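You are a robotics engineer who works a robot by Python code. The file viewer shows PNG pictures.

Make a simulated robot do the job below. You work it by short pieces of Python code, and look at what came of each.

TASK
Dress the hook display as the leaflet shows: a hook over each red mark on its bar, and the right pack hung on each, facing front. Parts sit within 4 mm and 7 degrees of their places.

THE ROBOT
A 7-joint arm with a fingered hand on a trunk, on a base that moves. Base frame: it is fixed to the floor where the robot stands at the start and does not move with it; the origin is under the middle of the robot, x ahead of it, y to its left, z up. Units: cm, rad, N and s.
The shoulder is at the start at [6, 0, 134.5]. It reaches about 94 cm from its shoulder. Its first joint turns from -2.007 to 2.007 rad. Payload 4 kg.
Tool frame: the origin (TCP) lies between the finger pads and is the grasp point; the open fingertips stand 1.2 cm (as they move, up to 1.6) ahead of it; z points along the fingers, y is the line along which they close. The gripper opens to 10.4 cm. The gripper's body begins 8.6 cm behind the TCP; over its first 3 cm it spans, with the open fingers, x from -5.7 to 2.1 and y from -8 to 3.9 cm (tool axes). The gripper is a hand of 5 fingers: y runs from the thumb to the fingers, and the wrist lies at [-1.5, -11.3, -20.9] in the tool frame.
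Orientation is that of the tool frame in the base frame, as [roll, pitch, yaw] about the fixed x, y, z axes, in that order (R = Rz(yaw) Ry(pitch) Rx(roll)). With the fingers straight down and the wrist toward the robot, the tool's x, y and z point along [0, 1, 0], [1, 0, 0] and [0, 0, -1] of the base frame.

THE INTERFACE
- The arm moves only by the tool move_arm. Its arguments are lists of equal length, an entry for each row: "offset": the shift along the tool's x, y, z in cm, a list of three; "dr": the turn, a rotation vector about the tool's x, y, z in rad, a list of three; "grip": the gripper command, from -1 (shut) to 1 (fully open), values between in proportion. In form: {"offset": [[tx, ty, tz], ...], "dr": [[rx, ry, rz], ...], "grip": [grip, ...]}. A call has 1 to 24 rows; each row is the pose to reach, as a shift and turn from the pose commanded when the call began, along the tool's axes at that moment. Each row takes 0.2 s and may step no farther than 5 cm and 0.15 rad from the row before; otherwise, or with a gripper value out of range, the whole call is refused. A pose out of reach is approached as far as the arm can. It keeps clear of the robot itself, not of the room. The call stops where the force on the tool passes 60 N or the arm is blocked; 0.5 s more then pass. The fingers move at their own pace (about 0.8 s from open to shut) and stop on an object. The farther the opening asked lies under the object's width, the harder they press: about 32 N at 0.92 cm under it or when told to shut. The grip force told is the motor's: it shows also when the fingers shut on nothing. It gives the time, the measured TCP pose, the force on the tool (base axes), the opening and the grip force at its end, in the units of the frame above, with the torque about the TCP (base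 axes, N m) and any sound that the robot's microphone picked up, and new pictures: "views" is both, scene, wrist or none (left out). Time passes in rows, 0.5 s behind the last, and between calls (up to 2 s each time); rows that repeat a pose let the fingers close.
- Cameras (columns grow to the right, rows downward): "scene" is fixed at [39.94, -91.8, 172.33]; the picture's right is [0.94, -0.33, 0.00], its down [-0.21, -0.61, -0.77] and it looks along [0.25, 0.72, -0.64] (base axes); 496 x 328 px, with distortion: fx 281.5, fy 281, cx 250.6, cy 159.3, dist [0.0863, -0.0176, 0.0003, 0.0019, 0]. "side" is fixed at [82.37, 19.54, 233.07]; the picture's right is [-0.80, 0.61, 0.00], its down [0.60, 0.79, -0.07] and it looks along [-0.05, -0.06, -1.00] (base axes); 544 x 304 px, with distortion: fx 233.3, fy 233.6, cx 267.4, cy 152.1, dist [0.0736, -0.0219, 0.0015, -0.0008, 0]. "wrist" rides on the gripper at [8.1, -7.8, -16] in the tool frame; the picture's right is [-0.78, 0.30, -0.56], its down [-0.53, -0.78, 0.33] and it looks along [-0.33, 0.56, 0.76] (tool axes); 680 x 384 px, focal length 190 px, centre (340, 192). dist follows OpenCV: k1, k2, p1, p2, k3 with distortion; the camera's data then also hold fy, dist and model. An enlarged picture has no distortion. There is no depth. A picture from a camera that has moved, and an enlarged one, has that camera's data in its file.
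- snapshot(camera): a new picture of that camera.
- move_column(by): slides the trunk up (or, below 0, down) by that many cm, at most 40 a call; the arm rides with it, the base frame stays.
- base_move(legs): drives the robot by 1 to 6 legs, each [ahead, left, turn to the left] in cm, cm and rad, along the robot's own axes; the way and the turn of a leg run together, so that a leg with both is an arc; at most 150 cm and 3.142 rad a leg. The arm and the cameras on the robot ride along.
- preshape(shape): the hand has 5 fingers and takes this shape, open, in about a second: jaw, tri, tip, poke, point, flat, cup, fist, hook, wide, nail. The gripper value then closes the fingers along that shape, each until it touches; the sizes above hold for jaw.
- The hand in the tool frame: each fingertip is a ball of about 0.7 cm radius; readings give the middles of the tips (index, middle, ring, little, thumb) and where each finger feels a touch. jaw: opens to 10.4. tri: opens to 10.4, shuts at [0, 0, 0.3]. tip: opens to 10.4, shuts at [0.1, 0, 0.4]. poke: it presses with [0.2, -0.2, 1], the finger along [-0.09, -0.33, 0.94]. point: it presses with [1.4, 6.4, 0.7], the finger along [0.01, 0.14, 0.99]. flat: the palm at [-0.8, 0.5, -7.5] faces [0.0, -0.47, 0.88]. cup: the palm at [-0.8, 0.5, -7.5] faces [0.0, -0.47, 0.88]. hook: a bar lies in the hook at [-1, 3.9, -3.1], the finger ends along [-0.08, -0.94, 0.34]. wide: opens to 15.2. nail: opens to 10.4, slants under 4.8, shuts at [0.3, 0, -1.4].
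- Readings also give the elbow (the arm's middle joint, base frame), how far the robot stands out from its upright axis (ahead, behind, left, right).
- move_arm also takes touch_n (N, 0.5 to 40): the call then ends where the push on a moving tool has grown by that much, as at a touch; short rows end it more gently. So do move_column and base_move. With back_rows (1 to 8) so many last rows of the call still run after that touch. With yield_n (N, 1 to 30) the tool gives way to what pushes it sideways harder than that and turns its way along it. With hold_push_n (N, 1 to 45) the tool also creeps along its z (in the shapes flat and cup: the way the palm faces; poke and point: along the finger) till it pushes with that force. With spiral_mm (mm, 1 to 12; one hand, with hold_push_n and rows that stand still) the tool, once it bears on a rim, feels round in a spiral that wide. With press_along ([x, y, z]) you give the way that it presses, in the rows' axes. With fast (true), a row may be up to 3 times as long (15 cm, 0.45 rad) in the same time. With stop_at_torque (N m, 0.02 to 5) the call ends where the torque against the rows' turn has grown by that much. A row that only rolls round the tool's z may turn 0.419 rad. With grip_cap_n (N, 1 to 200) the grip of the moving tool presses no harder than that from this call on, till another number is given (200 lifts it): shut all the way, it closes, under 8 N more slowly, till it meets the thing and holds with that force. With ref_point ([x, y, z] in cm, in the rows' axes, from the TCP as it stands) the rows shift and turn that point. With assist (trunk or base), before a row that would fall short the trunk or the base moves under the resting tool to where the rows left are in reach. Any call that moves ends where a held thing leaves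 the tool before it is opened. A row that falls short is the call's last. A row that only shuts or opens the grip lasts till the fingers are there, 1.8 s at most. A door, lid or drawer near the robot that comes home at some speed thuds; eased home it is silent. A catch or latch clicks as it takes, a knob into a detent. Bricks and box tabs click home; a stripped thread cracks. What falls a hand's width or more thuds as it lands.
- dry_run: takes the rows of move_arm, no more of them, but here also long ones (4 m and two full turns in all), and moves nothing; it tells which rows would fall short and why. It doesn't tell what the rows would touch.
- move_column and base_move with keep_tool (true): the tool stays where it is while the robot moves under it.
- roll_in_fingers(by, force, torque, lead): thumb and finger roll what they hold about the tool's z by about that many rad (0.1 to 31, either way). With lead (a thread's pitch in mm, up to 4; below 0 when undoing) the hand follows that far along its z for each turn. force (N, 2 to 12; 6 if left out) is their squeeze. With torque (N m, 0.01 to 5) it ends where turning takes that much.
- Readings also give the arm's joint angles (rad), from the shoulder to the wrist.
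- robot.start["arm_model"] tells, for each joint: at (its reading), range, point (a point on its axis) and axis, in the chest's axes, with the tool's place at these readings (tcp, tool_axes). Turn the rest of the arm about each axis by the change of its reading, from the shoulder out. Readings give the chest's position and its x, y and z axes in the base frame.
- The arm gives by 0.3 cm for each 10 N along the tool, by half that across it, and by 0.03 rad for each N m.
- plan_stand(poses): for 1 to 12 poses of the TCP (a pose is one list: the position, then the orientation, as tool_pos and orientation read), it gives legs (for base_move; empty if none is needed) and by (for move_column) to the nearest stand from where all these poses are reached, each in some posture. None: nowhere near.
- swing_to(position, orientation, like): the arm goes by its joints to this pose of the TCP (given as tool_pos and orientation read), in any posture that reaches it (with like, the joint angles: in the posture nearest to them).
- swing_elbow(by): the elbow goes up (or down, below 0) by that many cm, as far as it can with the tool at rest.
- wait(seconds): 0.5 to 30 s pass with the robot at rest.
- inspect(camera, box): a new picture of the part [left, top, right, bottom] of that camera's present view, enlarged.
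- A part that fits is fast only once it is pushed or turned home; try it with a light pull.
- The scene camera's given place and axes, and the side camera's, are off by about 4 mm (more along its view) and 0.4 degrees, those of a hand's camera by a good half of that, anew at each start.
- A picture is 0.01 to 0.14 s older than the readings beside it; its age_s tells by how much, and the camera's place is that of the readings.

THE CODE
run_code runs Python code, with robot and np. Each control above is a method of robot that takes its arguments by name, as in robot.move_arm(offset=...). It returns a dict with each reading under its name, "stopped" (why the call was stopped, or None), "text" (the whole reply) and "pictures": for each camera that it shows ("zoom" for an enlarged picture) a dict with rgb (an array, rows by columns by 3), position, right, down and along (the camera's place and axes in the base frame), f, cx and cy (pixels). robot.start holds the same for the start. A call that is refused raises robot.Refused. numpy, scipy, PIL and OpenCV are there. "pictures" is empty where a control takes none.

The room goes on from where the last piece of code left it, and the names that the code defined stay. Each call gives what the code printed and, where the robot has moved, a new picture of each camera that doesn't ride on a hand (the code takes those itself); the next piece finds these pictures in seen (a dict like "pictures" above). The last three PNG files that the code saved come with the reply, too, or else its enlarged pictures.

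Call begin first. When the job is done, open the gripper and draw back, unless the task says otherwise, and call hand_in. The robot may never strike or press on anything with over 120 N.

Request:
begin()

```text
The code runs in /workdir/runs/start0.
time_s: 0.0
tool_pos: [42.32, -22.63, 132.95]
orientation: [-3.141, 0.0, 1.57]
ft_force: [0.5, 0.1, -0.7]
ft_torque: [0.05, -0.01, 0.01]
finger_gap: 10.36
grip_force: 0.1
shape: jaw
fingertips: [[0.57, 5.76, 0.24], [-1.13, 5.95, 0.37], [-2.86, 5.84, -0.03], [-4.31, 5.66, -1.86], [0.01, -5.91, 0.15]]
joint angles: [0.681, 0.093, -0.096, 1.932, 0.684, 0.745, -1.199]
elbow: [8.51, -2.15, 169.05]
trunk travel left (down, up): [-92.5, 6.5]
robot x, y, heading: [0.16, 0.63, 0.001]
stands out: [49.9, 27.6, 27.6, 29.8]
chest position: [0.11, 0.06, 134.45]
chest axes: [[1.0, 0.0, -0.0007], [0.0, 1.0, -0.0001], [0.0007, 0.0001, 1.0]]
at 0 s; pictures: scene, side
```

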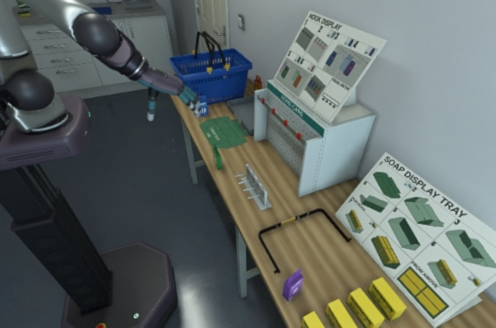

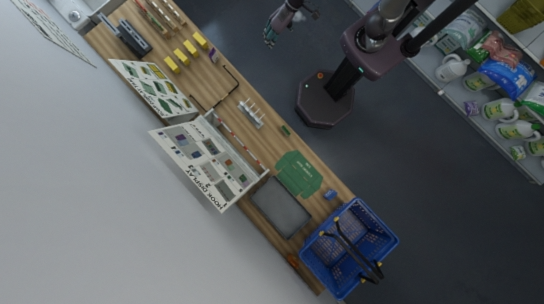

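```python
from PIL import Image
import cv2, json
print(robot.start.keys())
print(robot.start['arm_model'])
def save(p,name,scale=1):
    im=Image.fromarray(p['rgb'])
    if scale!=1: im=im.resize((int(im.width*scale),int(im.height*scale)),Image.LANCZOS)
    im.save(name)
r=robot.inspect(camera='scene',box=[270,5,395,125]); p=r['pictures']['zoom']; print({k:(v if k!='rgb' else v.shape) for k,v in p.items()}); save(p,'a.png')
r=robot.inspect(camera='scene',box=[225,70,385,220]); save(r['pictures']['zoom'],'b.png')
r=robot.inspect(camera='side',box=[140,105,275,220]); save(r['pictures']['zoom'],'c.png')
```

```text
dict_keys(['stopped', 'text', 'time_s', 'tool_pos', 'orientation', 'ft_force', 'ft_torque', 'finger_gap', 'grip_force', 'shape', 'fingertips', 'joint angles', 'elbow', 'trunk travel left (down, up)', 'robot x, y, heading', 'stands out', 'chest position', 'chest axes', 'pictures', 'arm_model'])
{'at': [0.6805, 0.09268, -0.09669, 1.93278, 0.68347, 0.74578, -1.19974], 'range': [[-1.95477, 1.95477], [-0.31416, 2.70526], [-2.56563, 2.56563], [0.03491, 2.6529], [-2.86234, 2.86234], [-2.00713, 2.00713], [-3.00197, 3.00197]], 'point': [[5.91, -0.01, -9.98], [5.91, -0.01, 0.02], [6.65, -0.62, 10.47], [8.4, -2.05, 34.87], [15.55, -9.13, 29.96], [30.74, -24.19, 19.52], [34.96, -24.19, 13.94]], 'axis': [[0.0007, 0.0001, -1.0], [0.6291, 0.7773, 0.0005], [0.0712, -0.0583, 0.9958], [0.7009, 0.7132, -0.0084], [0.6385, -0.6326, -0.4384], [0.7442, 0.3624, 0.5611], [0.602, -0.0002, -0.7985]], 'slides': [False, False, False, False, False, False, False], 'tcp': [42.1, -22.69, -1.39], 'tool_axes': [[0.0003, 1.0, 0.0], [1.0, -0.0003, 0.0003], [0.0003, 0.0, -1.0]]}
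{'position': array([ 39.94, -91.8 , 172.33]), 'right': array([ 0.9441, -0.3298,  0.    ]), 'down': array([-0.212 , -0.6069, -0.766 ]), 'along': array([ 0.2526,  0.7231, -0.6429]), 'f': 777.4, 'cx': 27.4, 'cy': 417.0, 'age_s': 0.08, 'rgb': (324, 496, 3)}
at 0 s; pictures: a.png, b.png, c.png
```

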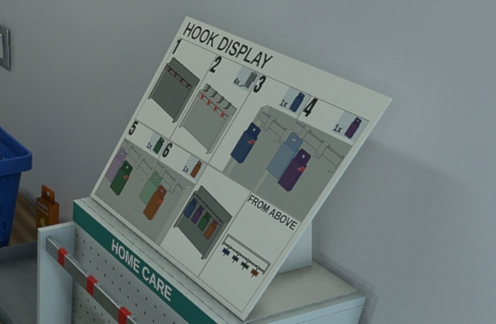

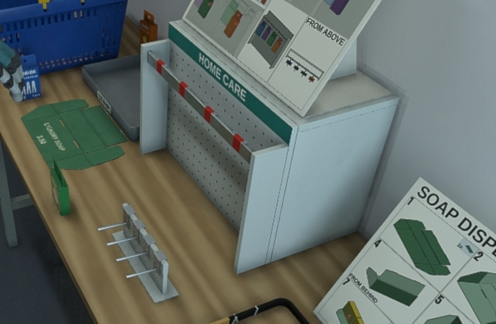

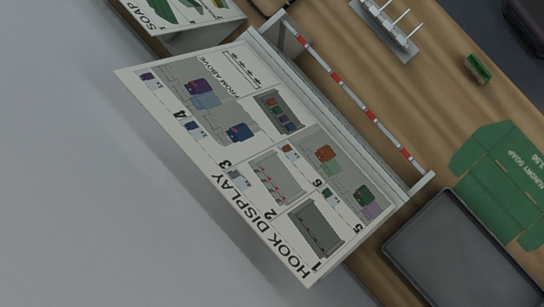

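```python
r=robot.inspect(camera='scene',box=[290,10,385,75]); save(r['pictures']['zoom'],'a.png',2)
r=robot.inspect(camera='scene',box=[270,50,360,115]); save(r['pictures']['zoom'],'b.png',2)
r=robot.snapshot(camera='wrist'); p=r['pictures']['wrist'];print({k:(v if k!='rgb' else v.shape) for k,v in p.items()}); save(p,'c.png',1.5)
for c in robot.start['pictures']:
    p=robot.start['pictures'][c];print(c,{k:(v if k!='rgb' else v.shape) for k,v in p.items()})
```

```text
{'position': array([ 34.53, -14.69, 149.01]), 'right': array([ 0.2965, -0.7761,  0.5565]), 'down': array([-0.7767, -0.5351, -0.3324]), 'along': array([ 0.5557, -0.3336, -0.7615]), 'f': 190.5, 'cx': 340.0, 'cy': 192.0, 'age_s': 0.05, 'rgb': (384, 680, 3)}
scene {'position': array([ 39.94, -91.8 , 172.33]), 'right': array([ 0.9441, -0.3298,  0.    ]), 'down': array([-0.212 , -0.6069, -0.766 ]), 'along': array([ 0.2526,  0.7231, -0.6429]), 'f': 281.5, 'cx': 250.6, 'cy': 159.3, 'fy': 281.0, 'dist': array([ 0.0863, -0.0176,  0.0003,  0.0019,  0.    ]), 'model': 'radial', 'age_s': 0.08, 'rgb': (328, 496, 3)}
wrist {'position': array([ 34.53, -14.69, 149.01]), 'right': array([ 0.2965, -0.7761,  0.5565]), 'down': array([-0.7767, -0.5351, -0.3324]), 'along': array([ 0.5557, -0.3336, -0.7615]), 'f': 190.5, 'cx': 340.0, 'cy': 192.0, 'age_s': 0.05, 'rgb': (384, 680, 3)}
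side {'position': array([ 82.37,  19.54, 233.07]), 'right': array([-0.7952,  0.6064,  0.    ]), 'down': array([ 0.6047,  0.7929, -0.0749]), 'along': array([-0.0454, -0.0595, -0.9972]), 'f': 233.3, 'cx': 267.4, 'cy': 152.1, 'fy': 233.6, 'dist': array([ 0.0736, -0.0219,  0.0015, -0.0008,  0.    ]), 'model': 'radial', 'age_s': 0.116, 'rgb': (304, 544, 3)}
at 0 s; pictures: a.png, b.png, c.png
```

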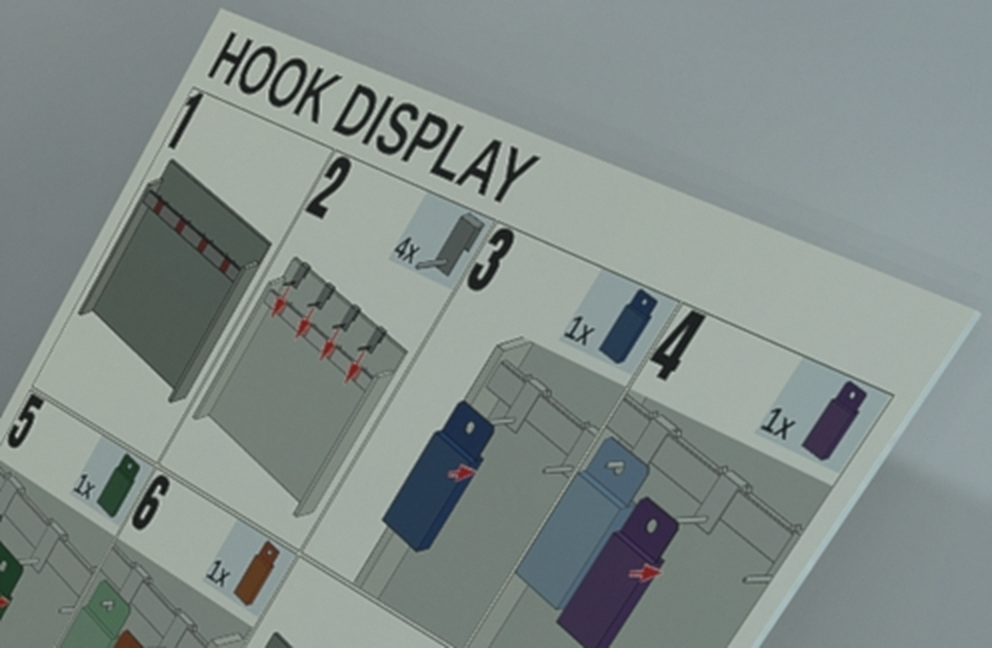

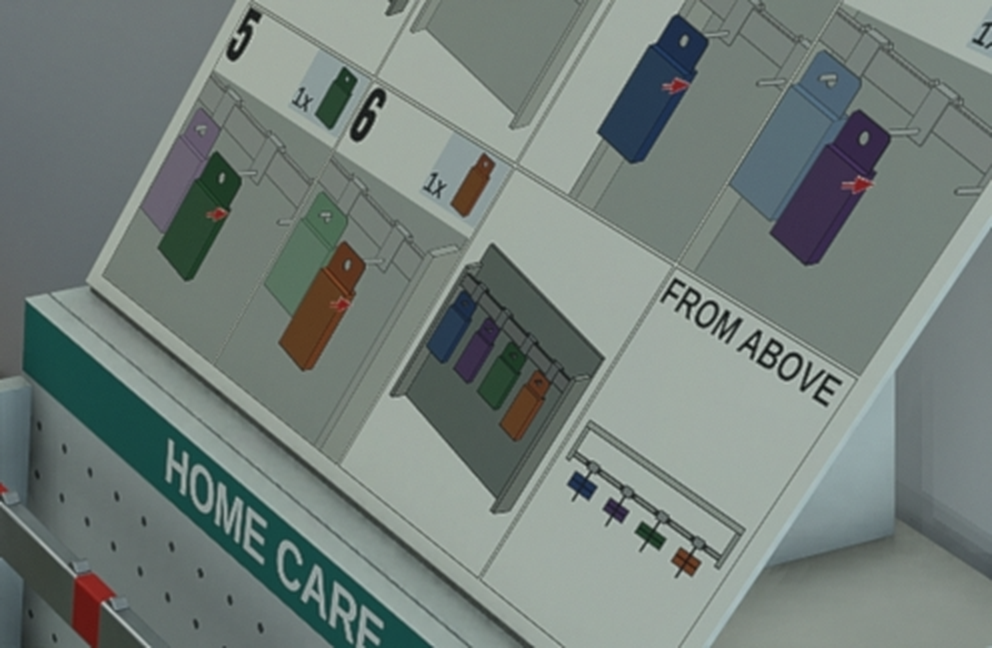

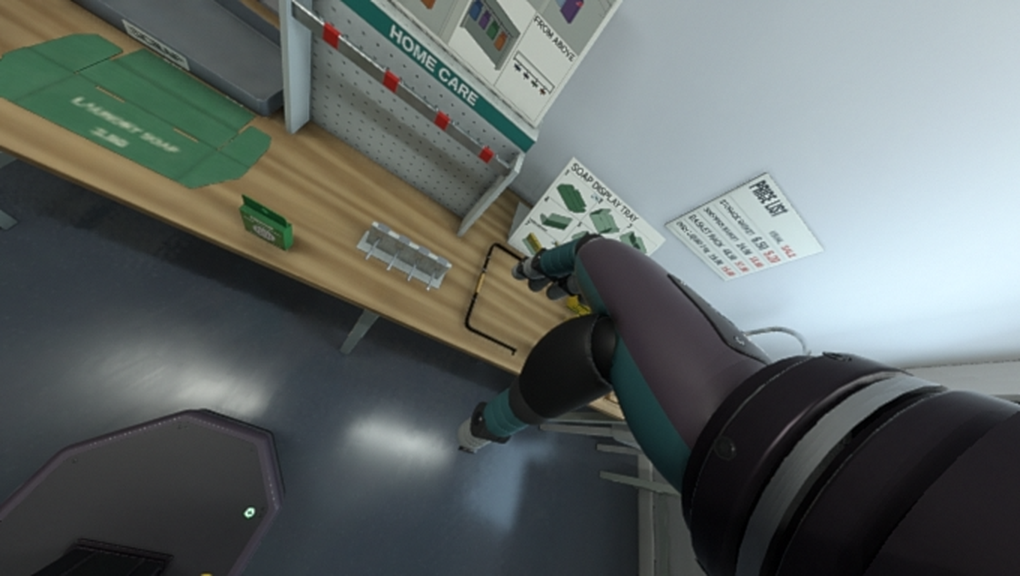

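```python
from scipy.spatial.transform import Rotation as Rot
np.set_printoptions(precision=3,suppress=True,linewidth=150)
def cam(p):
    return {k:v for k,v in p.items() if k!='rgb'}
def ray(p,u,v):
    fx=p['f']; fy=p.get('fy',fx)
    if 'dist' in p and p['dist'] is not None:
        K=np.array([[fx,0,p['cx']],[0,fy,p['cy']],[0,0,1.]])
        x,y=cv2.undistortPoints(np.array([[[u,v]]],float),K,np.array(p['dist'],float))[0,0]
    else:
        x=(u-p['cx'])/fx; y=(v-p['cy'])/fy
    d=np.array(p['along'])+x*np.array(p['right'])+y*np.array(p['down'])
    return np.array(p['position'],float),d/np.linalg.norm(d)
def proj(p,P):
    P=np.atleast_2d(np.array(P,float))-np.array(p['position'])
    z=P@np.array(p['along']); x=P@np.array(p['right'])/z; y=P@np.array(p['down'])/z
    fx=p['f']; fy=p.get('fy',fx)
    if 'dist' in p and p['dist'] is not None:
        k1,k2,p1,p2,k3=p['dist']; r2=x*x+y*y; f=1+k1*r2+k2*r2**2+k3*r2**3
        x,y=x*f+2*p1*x*y+p2*(r2+2*x*x), y*f+p1*(r2+2*y*y)+2*p2*x*y
    return np.squeeze(np.stack([p['cx']+fx*x,p['cy']+fy*y],1))
def onplane(p,u,v,val,ax=2):
    o,d=ray(p,u,v); return o+d*(val-o[ax])/d[ax]
def tri(obs):
    A=np.zeros((3,3));b=np.zeros(3);rs=[]
    for p,u,v in obs:
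        o,d=ray(p,u,v);M=np.eye(3)-np.outer(d,d);A+=M;b+=M@o;rs.append((o,M))
    X=np.linalg.solve(A,b)
    return X,np.array([np.linalg.norm(M@(X-o)) for o,M in rs])
def zoom(c,box):
    return robot.inspect(camera=c,box=[int(b) for b in box])['pictures']['zoom']
from PIL import ImageDraw
def show(p,name,scale=2,grid=50,pts=None,lines=None,gain=1.0):
    a=p['rgb']
    if gain!=1: a=np.clip(a.astype(float)*gain,0,255).astype(np.uint8)
    im=Image.fromarray(a).resize((int(a.shape[1]*scale),int(a.shape[0]*scale)),Image.BICUBIC)
    d=ImageDraw.Draw(im)
    if grid:
        for u in range(0,a.shape[1],grid):
            d.line([((u+.5)*scale,0),((u+.5)*scale,8)],fill=(255,255,0)); d.text((u*scale+3,8),str(u),fill=(255,255,0))
        for v in range(0,a.shape[0],grid):
            d.line([(0,(v+.5)*scale),(8,(v+.5)*scale)],fill=(255,255,0)); d.text((10,v*scale-3),str(v),fill=(255,255,0))
    if pts is not None:
        for P in pts:
            u,v=proj(p,P); u=(u+.5)*scale; v=(v+.5)*scale
            d.ellipse([u-2,v-2,u+2,v+2],outline=(255,0,255))
    if lines is not None:
        for A,B in lines:
            q=(proj(p,np.linspace(A,B,8))+.5)*scale
            d.line([tuple(x) for x in q],fill=(255,0,255))
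    im.save(name)
z1=zoom('scene',[225,150,295,215]); show(z1,'a.png')
z2=zoom('side',[225,85,300,145]); show(z2,'b.png')
z3=zoom('side',[190,25,260,85]); show(z3,'c.png')
```

```text
at 0 s; pictures: a.png, b.png, c.png
```

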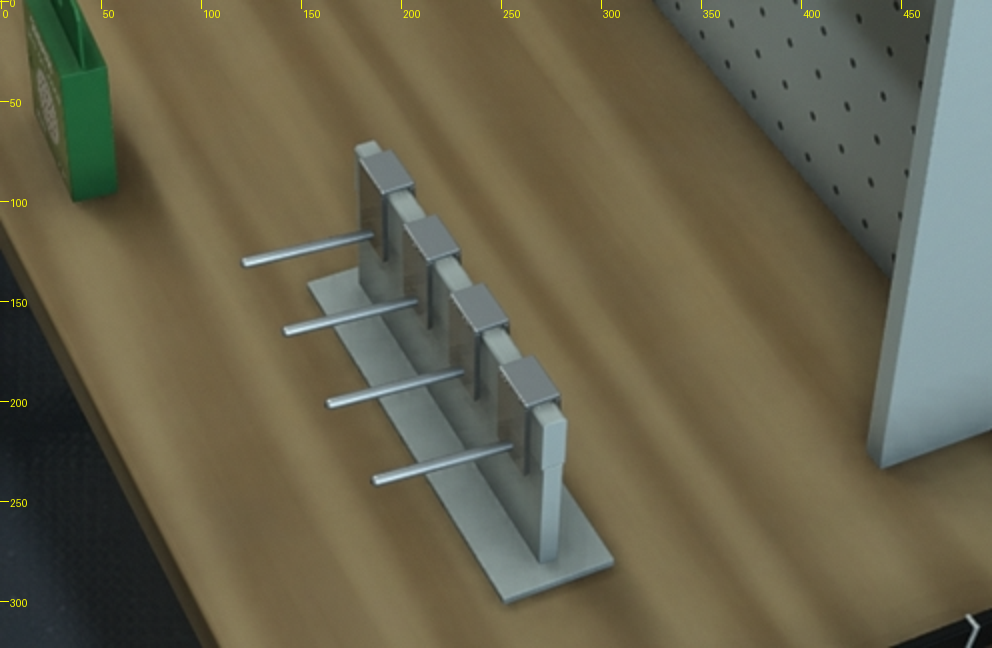

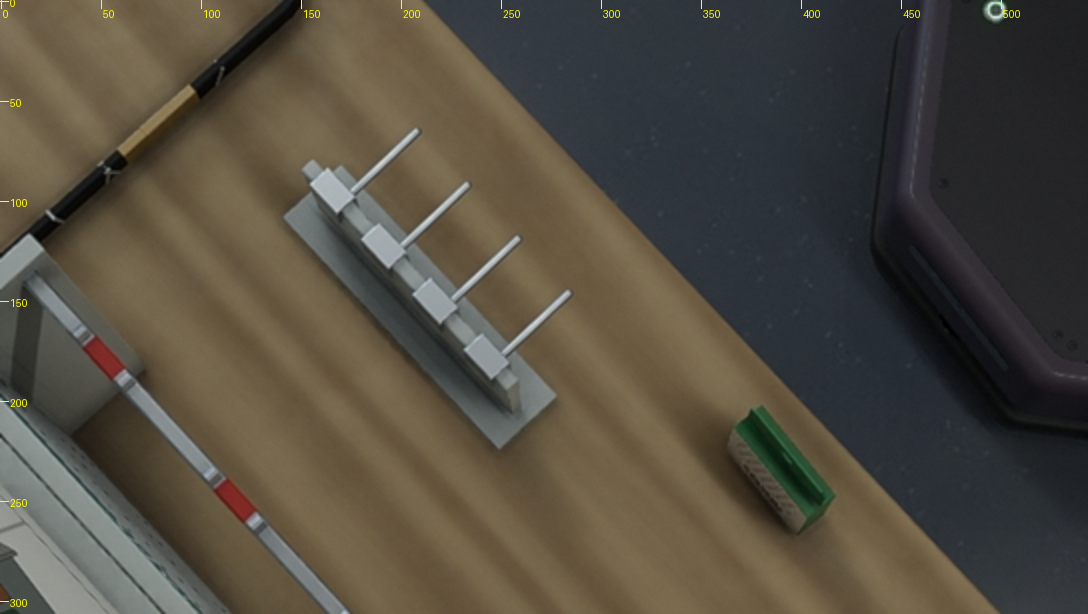

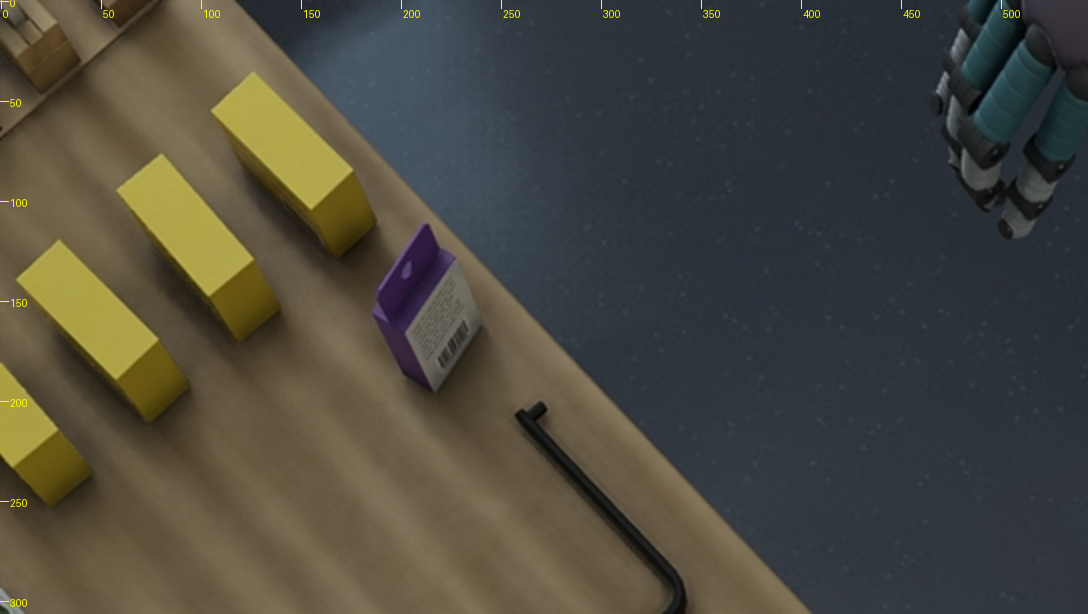

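```python
z4=zoom('scene',[245,85,315,150]); show(z4,'a.png')
z5=zoom('side',[205,105,275,180]); show(z5,'b.png')
z6=zoom('side',[270,170,400,290]); show(z6,'c.png')
for (a,b) in [((122,130),(284,146)),((143,165),(259,118.5)),((164,201),(233,92)),((187,240),(208,65))]:
    print(tri([(z1,*a),(z2,*b)]))
print(tri([(z1,253,301),(z2,170,82)]),tri([(z1,306,281),(z2,141.5,108)]),tri([(z1,153,141),(z2,277,197)]))
```

```text
(array([62.353, -8.658, 91.091]), array([0.383, 0.383]))
(array([ 62.744, -13.163,  91.071]), array([0.346, 0.346]))
(array([ 63.188, -17.612,  91.081]), array([0.437, 0.437]))
(array([ 63.586, -22.095,  91.041]), array([0.432, 0.432]))
(array([ 68.015, -24.953,  85.287]), array([0.357, 0.357])) (array([ 72.809, -24.439,  85.28 ]), array([0.398, 0.398])) (array([66.122, -5.165, 85.456]), array([0.432, 0.432]))
at 0 s; pictures: a.png, b.png, c.png
```

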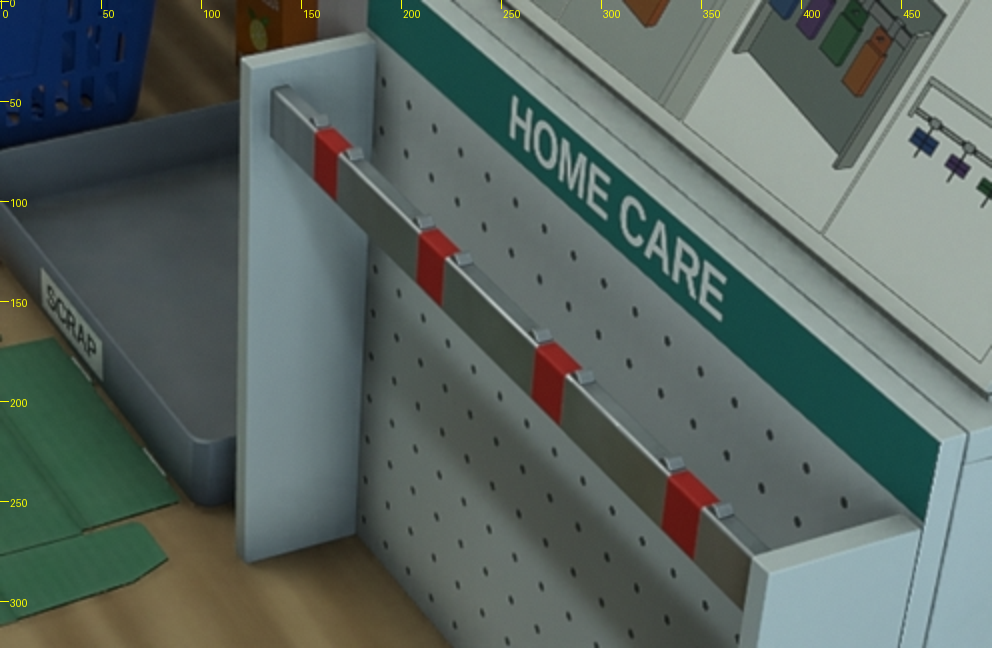

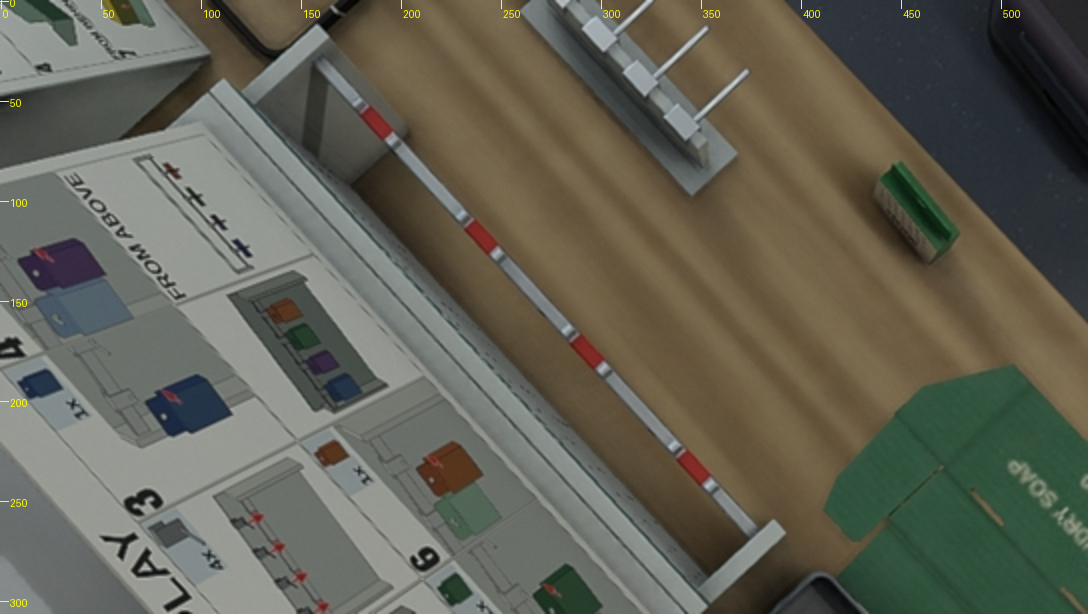

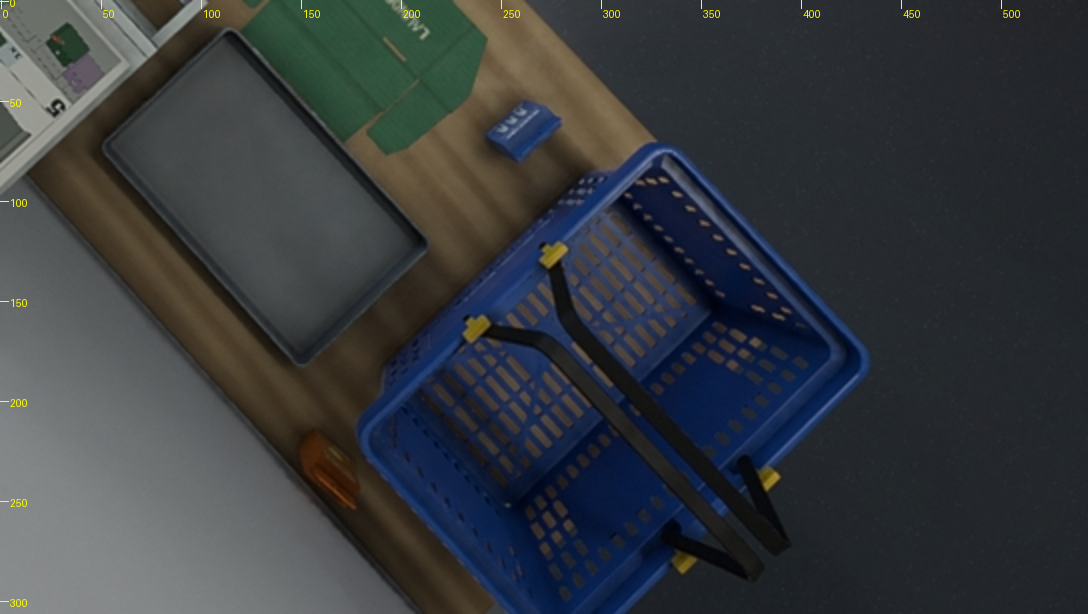

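```python
for (a,b) in [((167,69),(346,234)),((220,121),(293,175.5)),((278,178),(240,117.5)),((346,244),(187.5,60.5))]:
    print('mark',tri([(z4,*a),(z5,*b)]))
for (a,b) in [((160,60),(354,243)),((177,76),(338,225.5)),((213,110),(301.5,184.5)),((231,129),(285,166.5)),((271,167),(249,127)),((293,188),(232.5,109)),((336.5,231),(196.5,70)),((362,255),(180,52))]:
    print('stop',tri([(z4,*a),(z5,*b)]))
z7=zoom('scene',[180,80,235,125]); show(z7,'a.png')
z8=zoom('scene',[235,60,285,105]); show(z8,'b.png',gain=1.5)
z9=zoom('scene',[265,260,325,310]); show(z9,'c.png')
print(onplane(z6,262,60,90),onplane(z6,165,235,90),onplane(z5,457,105,92),onplane(z3,212,155,90))
print([onplane(z2,u,v,85) for u,v in [(214,0),(497,307)]])
```

```text
mark (array([ 83.431,  13.722, 111.898]), array([0.409, 0.409]))
mark (array([ 84.318,   3.723, 111.896]), array([0.39, 0.39]))
mark (array([ 85.166,  -6.248, 112.03 ]), array([0.463, 0.463]))
mark (array([ 86.125, -16.217, 112.013]), array([0.456, 0.456]))
stop (array([ 83.326,  15.24 , 112.053]), array([0.394, 0.394]))
stop (array([ 83.684,  12.217, 111.92 ]), array([0.305, 0.305]))
stop (array([ 84.226,   5.287, 112.123]), array([0.303, 0.303]))
stop (array([ 84.534,   2.156, 111.945]), array([0.284, 0.284]))
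stop (array([ 85.121,  -4.626, 112.097]), array([0.309, 0.309]))
stop (array([ 85.488,  -7.816, 111.961]), array([0.231, 0.231]))
stop (array([ 86.036, -14.552, 112.116]), array([0.347, 0.347]))
stop (array([ 86.418, -17.79 , 111.978]), array([0.253, 0.253]))
[60.541 53.554 90.   ] [102.41   70.944  90.   ] [59.34   7.322 92.   ] [ 65.957 -57.663  90.   ]
[array([ 57.565, -30.246,  85.   ]), array([53.162, 22.12 , 85.   ])]
at 0 s; pictures: a.png, b.png, c.png
```

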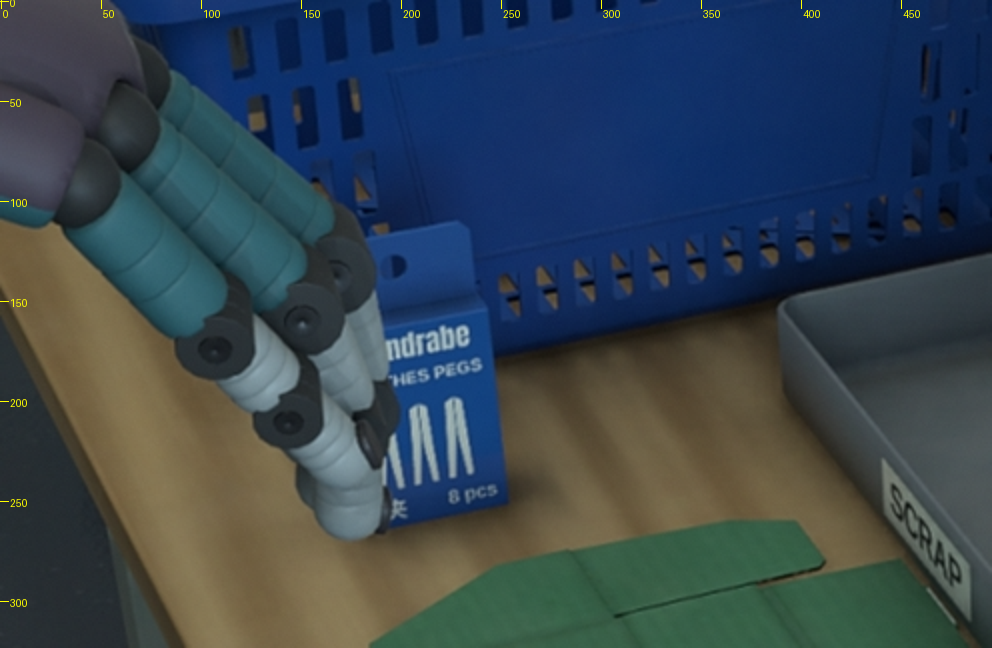

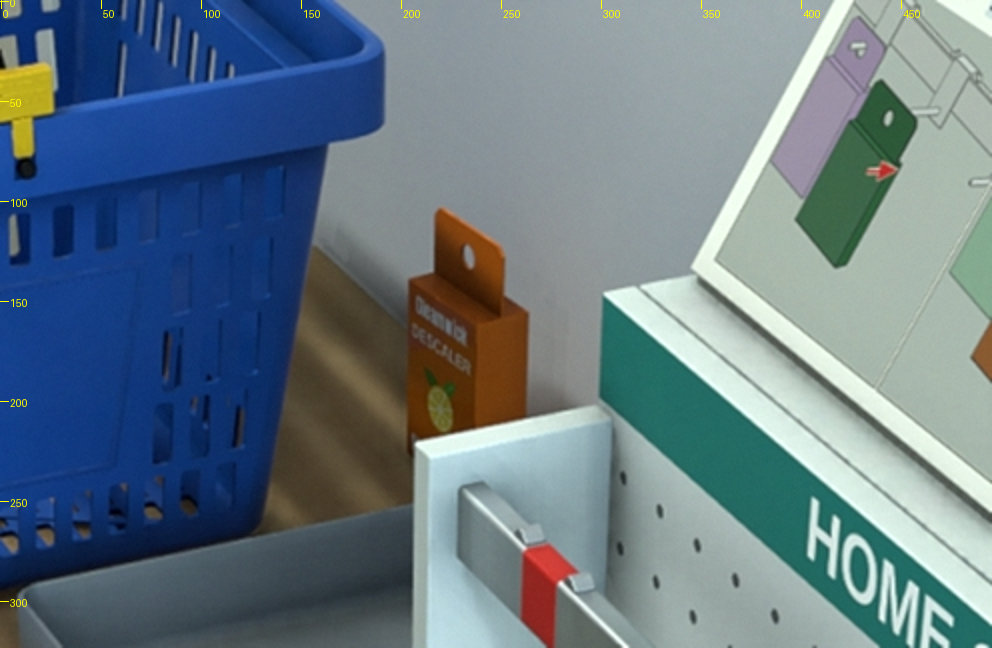

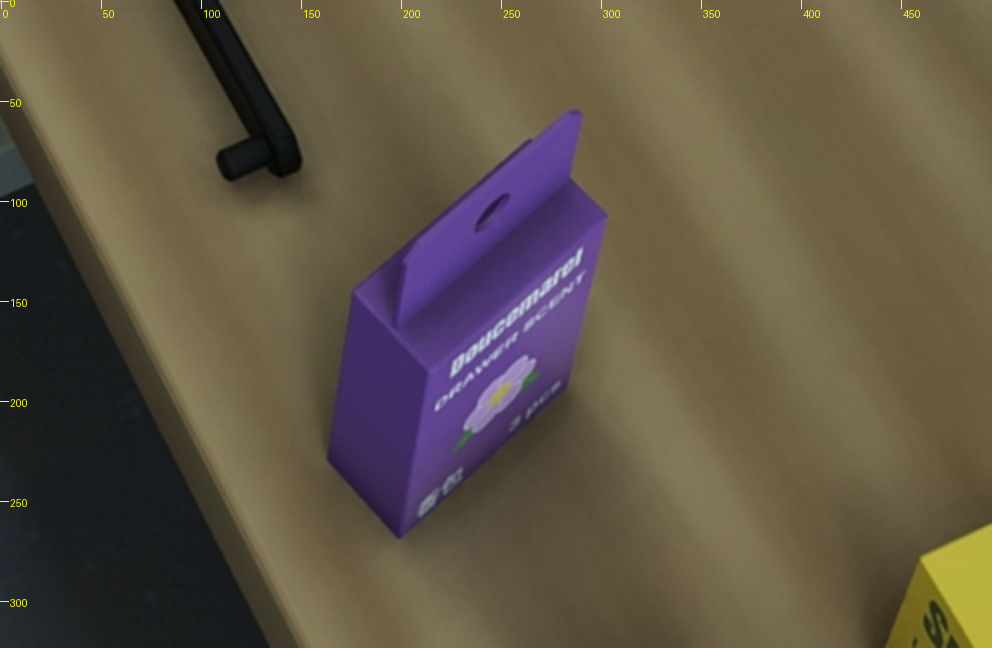

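```python
TH=np.radians(5.14)
N=np.array([np.cos(TH),np.sin(TH),0]); L=np.array([-np.sin(TH),np.cos(TH),0]); U=np.array([0,0,1.])
def Rz(a): return Rot.from_rotvec([0,0,a]).as_matrix()
def Raa(ax,a): return Rot.from_rotvec(np.array(ax,float)/np.linalg.norm(ax)*a).as_matrix()
def rpy(R): return list(Rot.from_matrix(R).as_euler('xyz'))
RD=np.stack([L,N,-U],1)   # fingers down, wrist toward robot
S={'last':robot.start,'grip':1.0}
def upd(r):
    if 'tool_pos' in r: S['last']=r
    return r
def pose(r=None):
    r=r or S['last']; return np.array(r['tool_pos'],float),Rot.from_euler('xyz',r['orientation']).as_matrix()
def g_of(gap): return float(np.clip(gap/5.2-1,-1,1))
def brief(r=None):
    r=r or S['last']
    print('t',r.get('time_s'),'pos',r['tool_pos'],'ori',r['orientation'],'F',r['ft_force'],'T',r['ft_torque'],'gap',r['finger_gap'],'gf',r['grip_force'],'stop',r.get('stopped'))
def rows_to(P,R,step=3.0,astep=0.12,P0=None,R0=None):
    if P0 is None: P0,R0=pose()
    d=R0.T@(np.array(P)-P0); w=Rot.from_matrix(R0.T@R).as_rotvec()
    n=int(max(1,np.ceil(np.linalg.norm(d)/step),np.ceil(np.linalg.norm(w)/astep)))
    return d,w,n
def dry(P,R):
    d,w,n=rows_to(P,R); n=min(n,20)
    r=robot.dry_run(offset=[list(d*(i+1)/n) for i in range(n)],dr=[list(w*(i+1)/n) for i in range(n)],grip=[S['grip']]*n)
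    return r['text']
def goto(P,R=None,grip=None,step=3.0,astep=0.12,hold=0,quiet=False,**kw):
    if R is None: R=pose()[1]
    if grip is not None: S['grip']=grip
    while True:
        d,w,n=rows_to(P,R,step,astep)
        m=min(n,24-hold)
        off=[list(map(float,d*(i+1)/n)) for i in range(m)]; dr=[list(map(float,w*(i+1)/n)) for i in range(m)]
        if m==n: off+= [off[-1]]*hold; dr+=[dr[-1]]*hold
        r=upd(robot.move_arm(offset=off,dr=dr,grip=[S['grip']]*len(off),**kw))
        if r['stopped'] or m==n: break
    if not quiet or r['stopped']: brief(r)
    return r
def rel(dv,step=1.0,**kw):
    P0,R0=pose(); d=R0.T@np.array(dv,float); n=int(max(1,np.ceil(np.linalg.norm(d)/step)))
    q=kw.pop('quiet',False); hold=kw.pop('hold',0)
    off=[list(map(float,d*(i+1)/n)) for i in range(n)]; off+=[off[-1]]*hold
    r=upd(robot.move_arm(offset=off,dr=[[0,0,0]]*len(off),grip=[S['grip']]*len(off),**kw))
    if not q or r['stopped']: brief(r)
    return r
def setgrip(g,n=2,**kw):
    S['grip']=g
    r=upd(robot.move_arm(offset=[[0,0,0]]*n,dr=[[0,0,0]]*n,grip=[g]*n,**kw)); brief(r); return r
def snap(c='wrist'): return robot.snapshot(camera=c)['pictures'][c]
def zat(c,P,half,full=None):
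    p=full or snap(c); u,v=proj(p,P); H,W=p['rgb'].shape[:2]; hv=half*H/W
    u=np.clip(u,half,W-half); v=np.clip(v,hv,H-hv)
    return zoom(c,[round(u-half),round(v-hv),round(u+half),round(v+hv)])
poses=[[69,-8,93]+rpy(RD),[70,-22,93]+rpy(RD),[83.4,13.7,111]+rpy(RD),[86,-16,111]+rpy(RD),[83.4,13.7,118]+rpy(RD),[86,-16,118]+rpy(RD)]
print(robot.plan_stand(poses=[[float(x) for x in p] for p in poses])['text'])
r=upd(robot.base_move(legs=[[18,-2,0.09]])); print(r['text'])
print(robot.plan_stand(poses=[[float(x) for x in p] for p in poses])['text'])
```

```text
legs: [[15.0, -7.5, 0.0]]
by: 0.0
time_s: 2.0
tool_pos: [62.18, -19.85, 133.01]
orientation: [-3.139, 0.001, 1.66]
ft_force: [-0.2, 0.2, 0.3]
ft_torque: [-0.01, 0.02, 0.04]
finger_gap: 10.37
grip_force: 0.0
shape: jaw
fingertips: [[0.57, 5.76, 0.24], [-1.13, 5.95, 0.37], [-2.86, 5.84, -0.03], [-4.31, 5.66, -1.86], [0.01, -5.91, 0.15]]
joint angles: [0.679, 0.093, -0.096, 1.932, 0.681, 0.747, -1.197]
elbow: [26.46, -2.51, 169.14]
trunk travel left (down, up): [-92.5, 6.5]
robot x, y, heading: [17.72, -1.22, 0.093]
stands out: [50.0, 27.6, 27.6, 29.8]
chest position: [17.83, -1.16, 134.47]
chest axes: [[0.9958, 0.0917, -0.0011], [-0.0917, 0.9958, 0.0], [0.0011, 0.0001, 1.0]]
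legs: []
by: 0.0
at 2 s; pictures: scene, side
```

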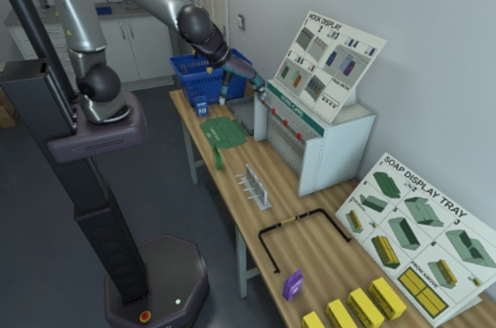

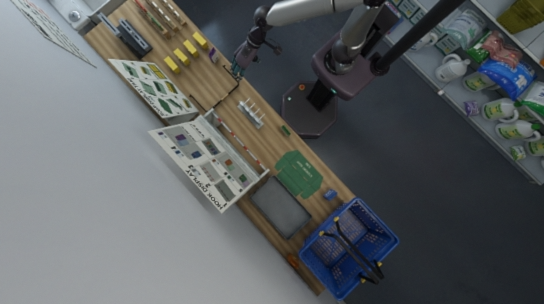

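```python
w=snap(); show(w,'a.png',1.5)
r=goto([64,-2,128],RD)
w=snap(); show(w,'b.png',1.5)
```

```text
t 4.8 pos [63.69, -1.89, 128.06] ori [-3.14, 0.003, 1.662] F [-0.1, 0.3, -0.2] T [0.0, 0.02, -0.01] gap 10.37 gf 0.0 stop None
at 5 s; pictures: scene, side, a.png, b.png
```

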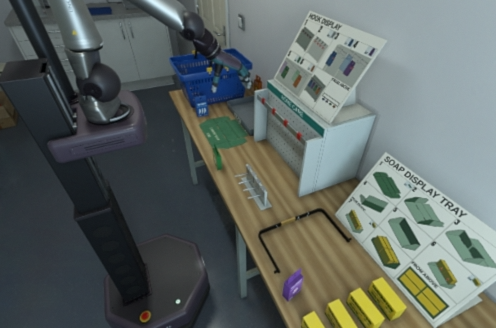

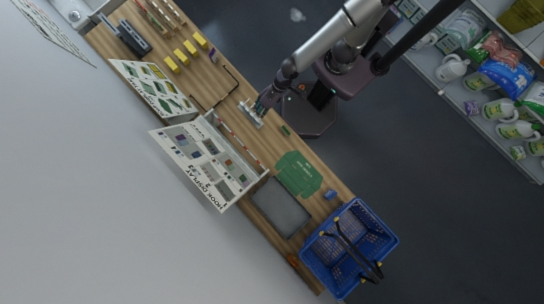

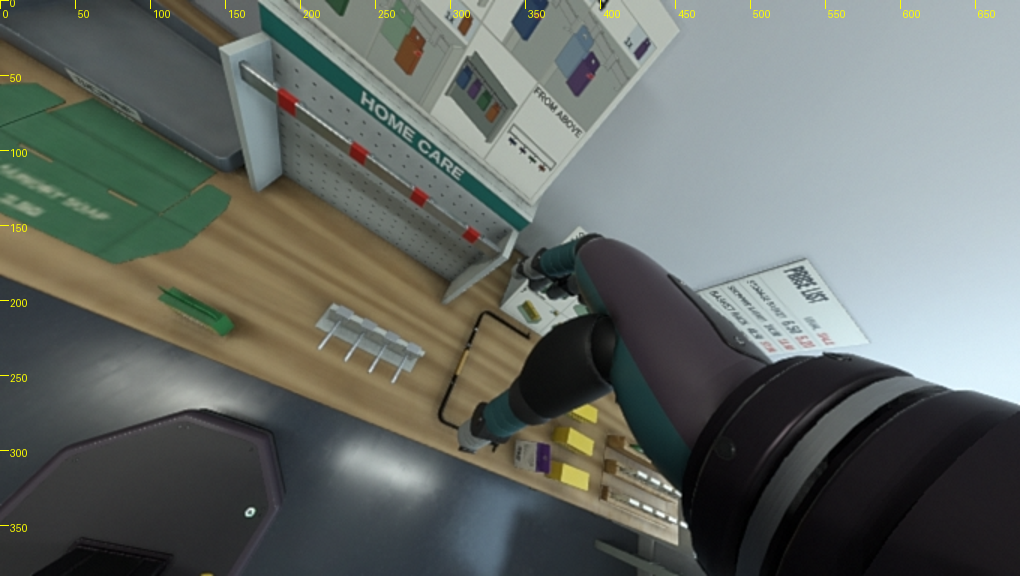

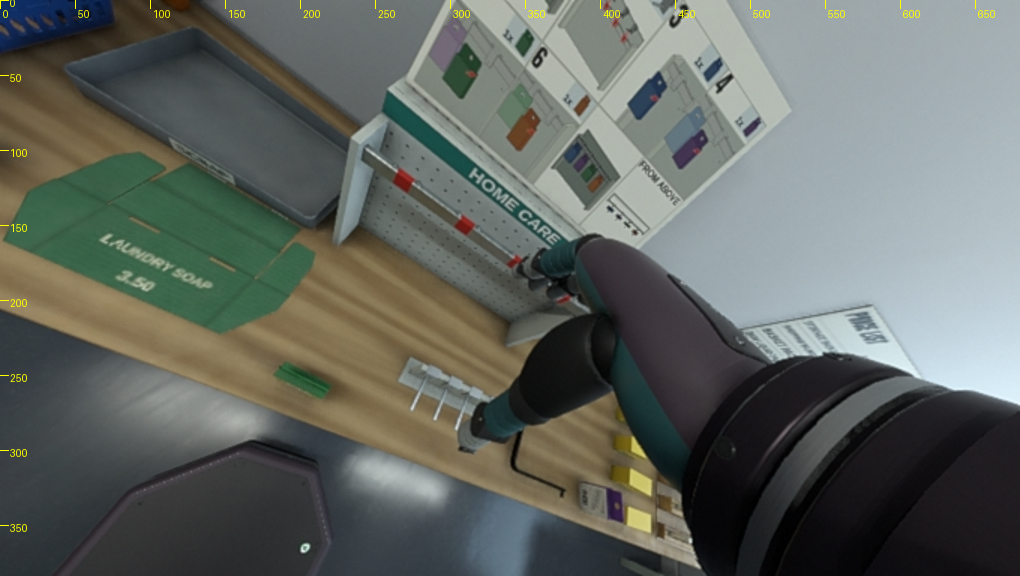

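```python
za=zoom('wrist',[360,95,470,165]); show(za,'a.png')
zb=zoom('wrist',[235,90,350,185]); show(zb,'b.png')
zc=zoom('wrist',[385,0,520,120]); show(zc,'c.png')
print(cam(za),za['rgb'].shape)
```

```text
{'position': array([ 55.16,   5.25, 144.06]), 'right': array([ 0.366, -0.745,  0.558]), 'down': array([-0.726, -0.604, -0.329]), 'along': array([ 0.582, -0.285, -0.762]), 'f': 1044.9, 'cx': -71.4, 'cy': 532.1, 'age_s': 0.029} (384, 680, 3)
at 5 s; pictures: a.png, b.png, c.png
```

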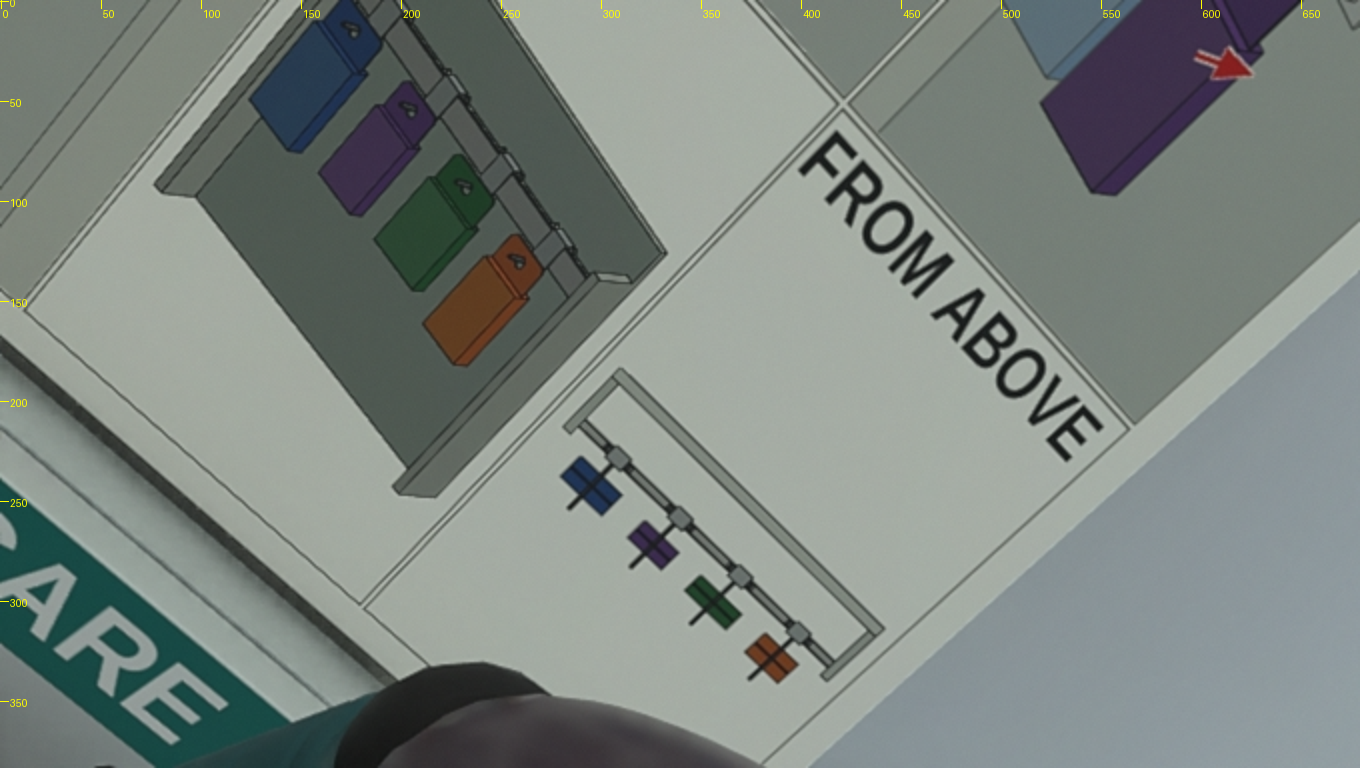

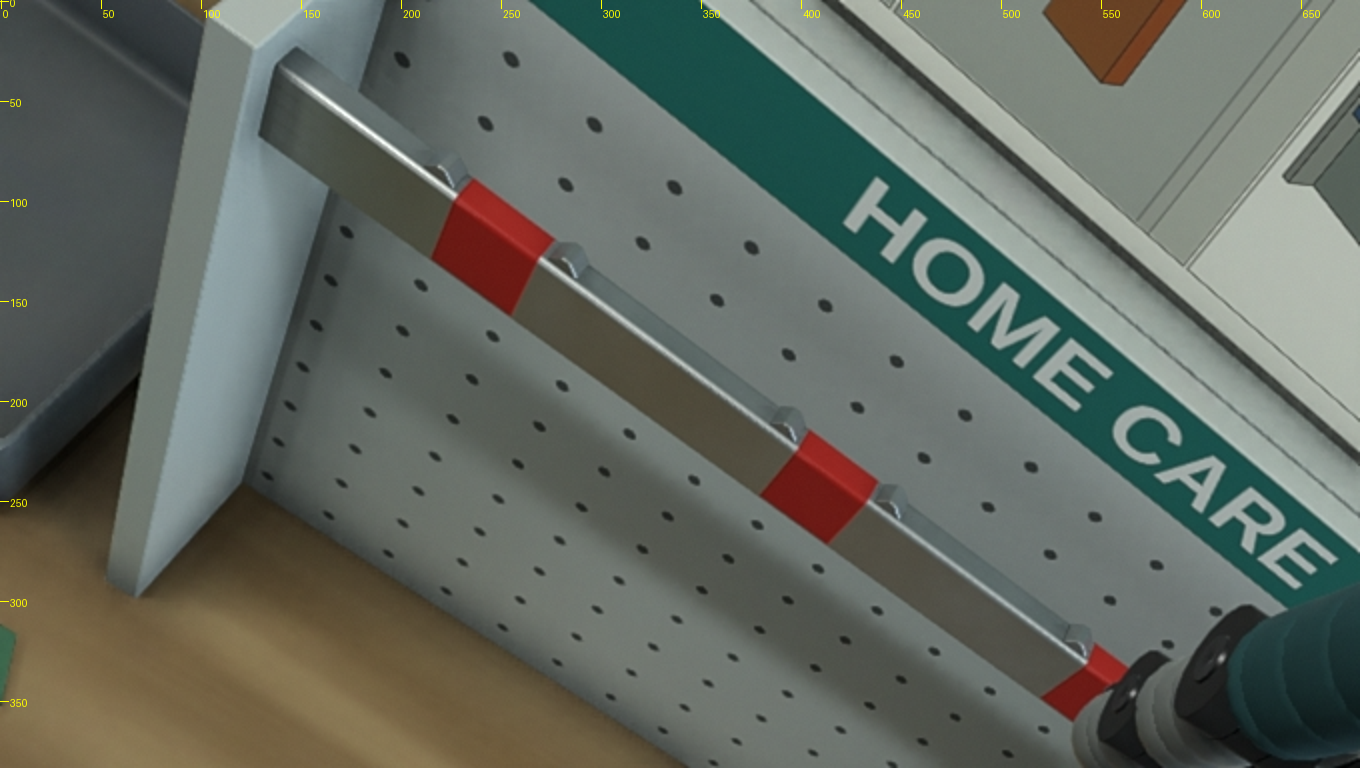

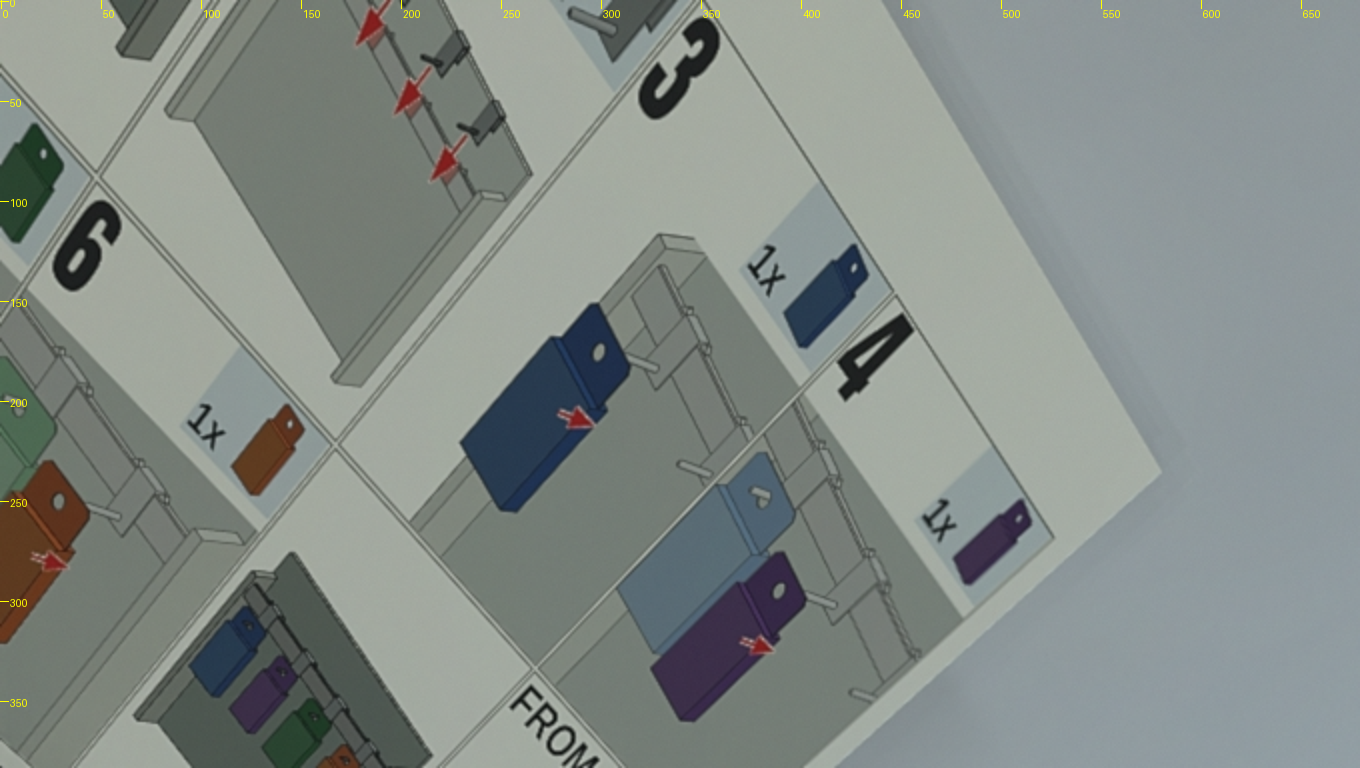

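```python
def W(a,b,z): return a*N+b*L+z*U
def D(P): P=np.array(P); return np.array([P@N,P@L,P[2]])
print(D([85.166,-6.248,112.03]),D([83.431,13.722,111.898]),D([62.353,-8.658,91.091]),D([63.586,-22.095,91.041]))
r=upd(robot.preshape(shape='tri')); print(r['text'])
r=setgrip(g_of(3.5)); print(r['fingertips'])
r=goto(W(64,-26,106),RD)
w1=snap(); show(w1,'a.png',1.5)
v1=zat('wrist',W(66,-19,92),80,w1); show(v1,'b.png')
print(r['fingertips'],r['joint angles'])
```

```text
[ 84.264 -13.853 112.03 ] [ 84.325   6.192 111.898] [ 61.327 -14.209  91.091] [ 61.351 -27.703  91.041]
time_s: 5.7
tool_pos: [63.67, -1.9, 128.06]
orientation: [-3.14, 0.001, 1.66]
ft_force: [-0.6, 0.0, -0.4]
ft_torque: [-0.02, 0.02, -0.01]
finger_gap: 10.21
grip_force: 0.1
shape: tri
fingertips: [[0.79, 5.84, 0.29], [-0.88, 5.92, 0.37], [-2.48, -0.74, -5.28], [-3.66, -0.93, -5.55], [0.01, -5.91, 0.15]]
joint angles: [0.368, 0.014, 0.141, 2.178, 0.407, 0.342, -0.569]
elbow: [24.18, -0.32, 169.56]
trunk travel left (down, up): [-92.5, 6.5]
robot x, y, heading: [17.74, -1.22, 0.093]
stands out: [53.2, 27.6, 27.6, 27.6]
chest position: [17.85, -1.12, 134.57]
chest axes: [[0.9958, 0.0917, -0.0007], [-0.0917, 0.9958, -0.0005], [0.0006, 0.0006, 1.0]]
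t 7.6 pos [63.67, -1.9, 128.06] ori [-3.14, 0.001, 1.66] F [0.0, 0.5, 0.3] T [-0.01, 0.0, 0.0] gap 3.28 gf 0.1 stop None
[[0.85, 2.36, 0.33], [-0.87, 2.39, 0.36], [-2.45, -0.71, -5.57], [-3.63, -0.82, -6.2], [-0.04, -2.62, 0.27]]
t 10.9 pos [66.19, -20.21, 106.26] ori [-3.14, 0.001, 1.66] F [0.0, 0.3, -0.8] T [0.0, -0.02, 0.01] gap 3.26 gf 0.1 stop None
[[0.85, 2.36, 0.33], [-0.87, 2.39, 0.36], [-2.45, -0.71, -5.57], [-3.63, -0.82, -6.2], [-0.04, -2.62, 0.27]] [1.349, 0.988, 0.785, 1.963, 1.094, -0.124, -2.094]
at 11 s; pictures: scene, side, a.png, b.png
```

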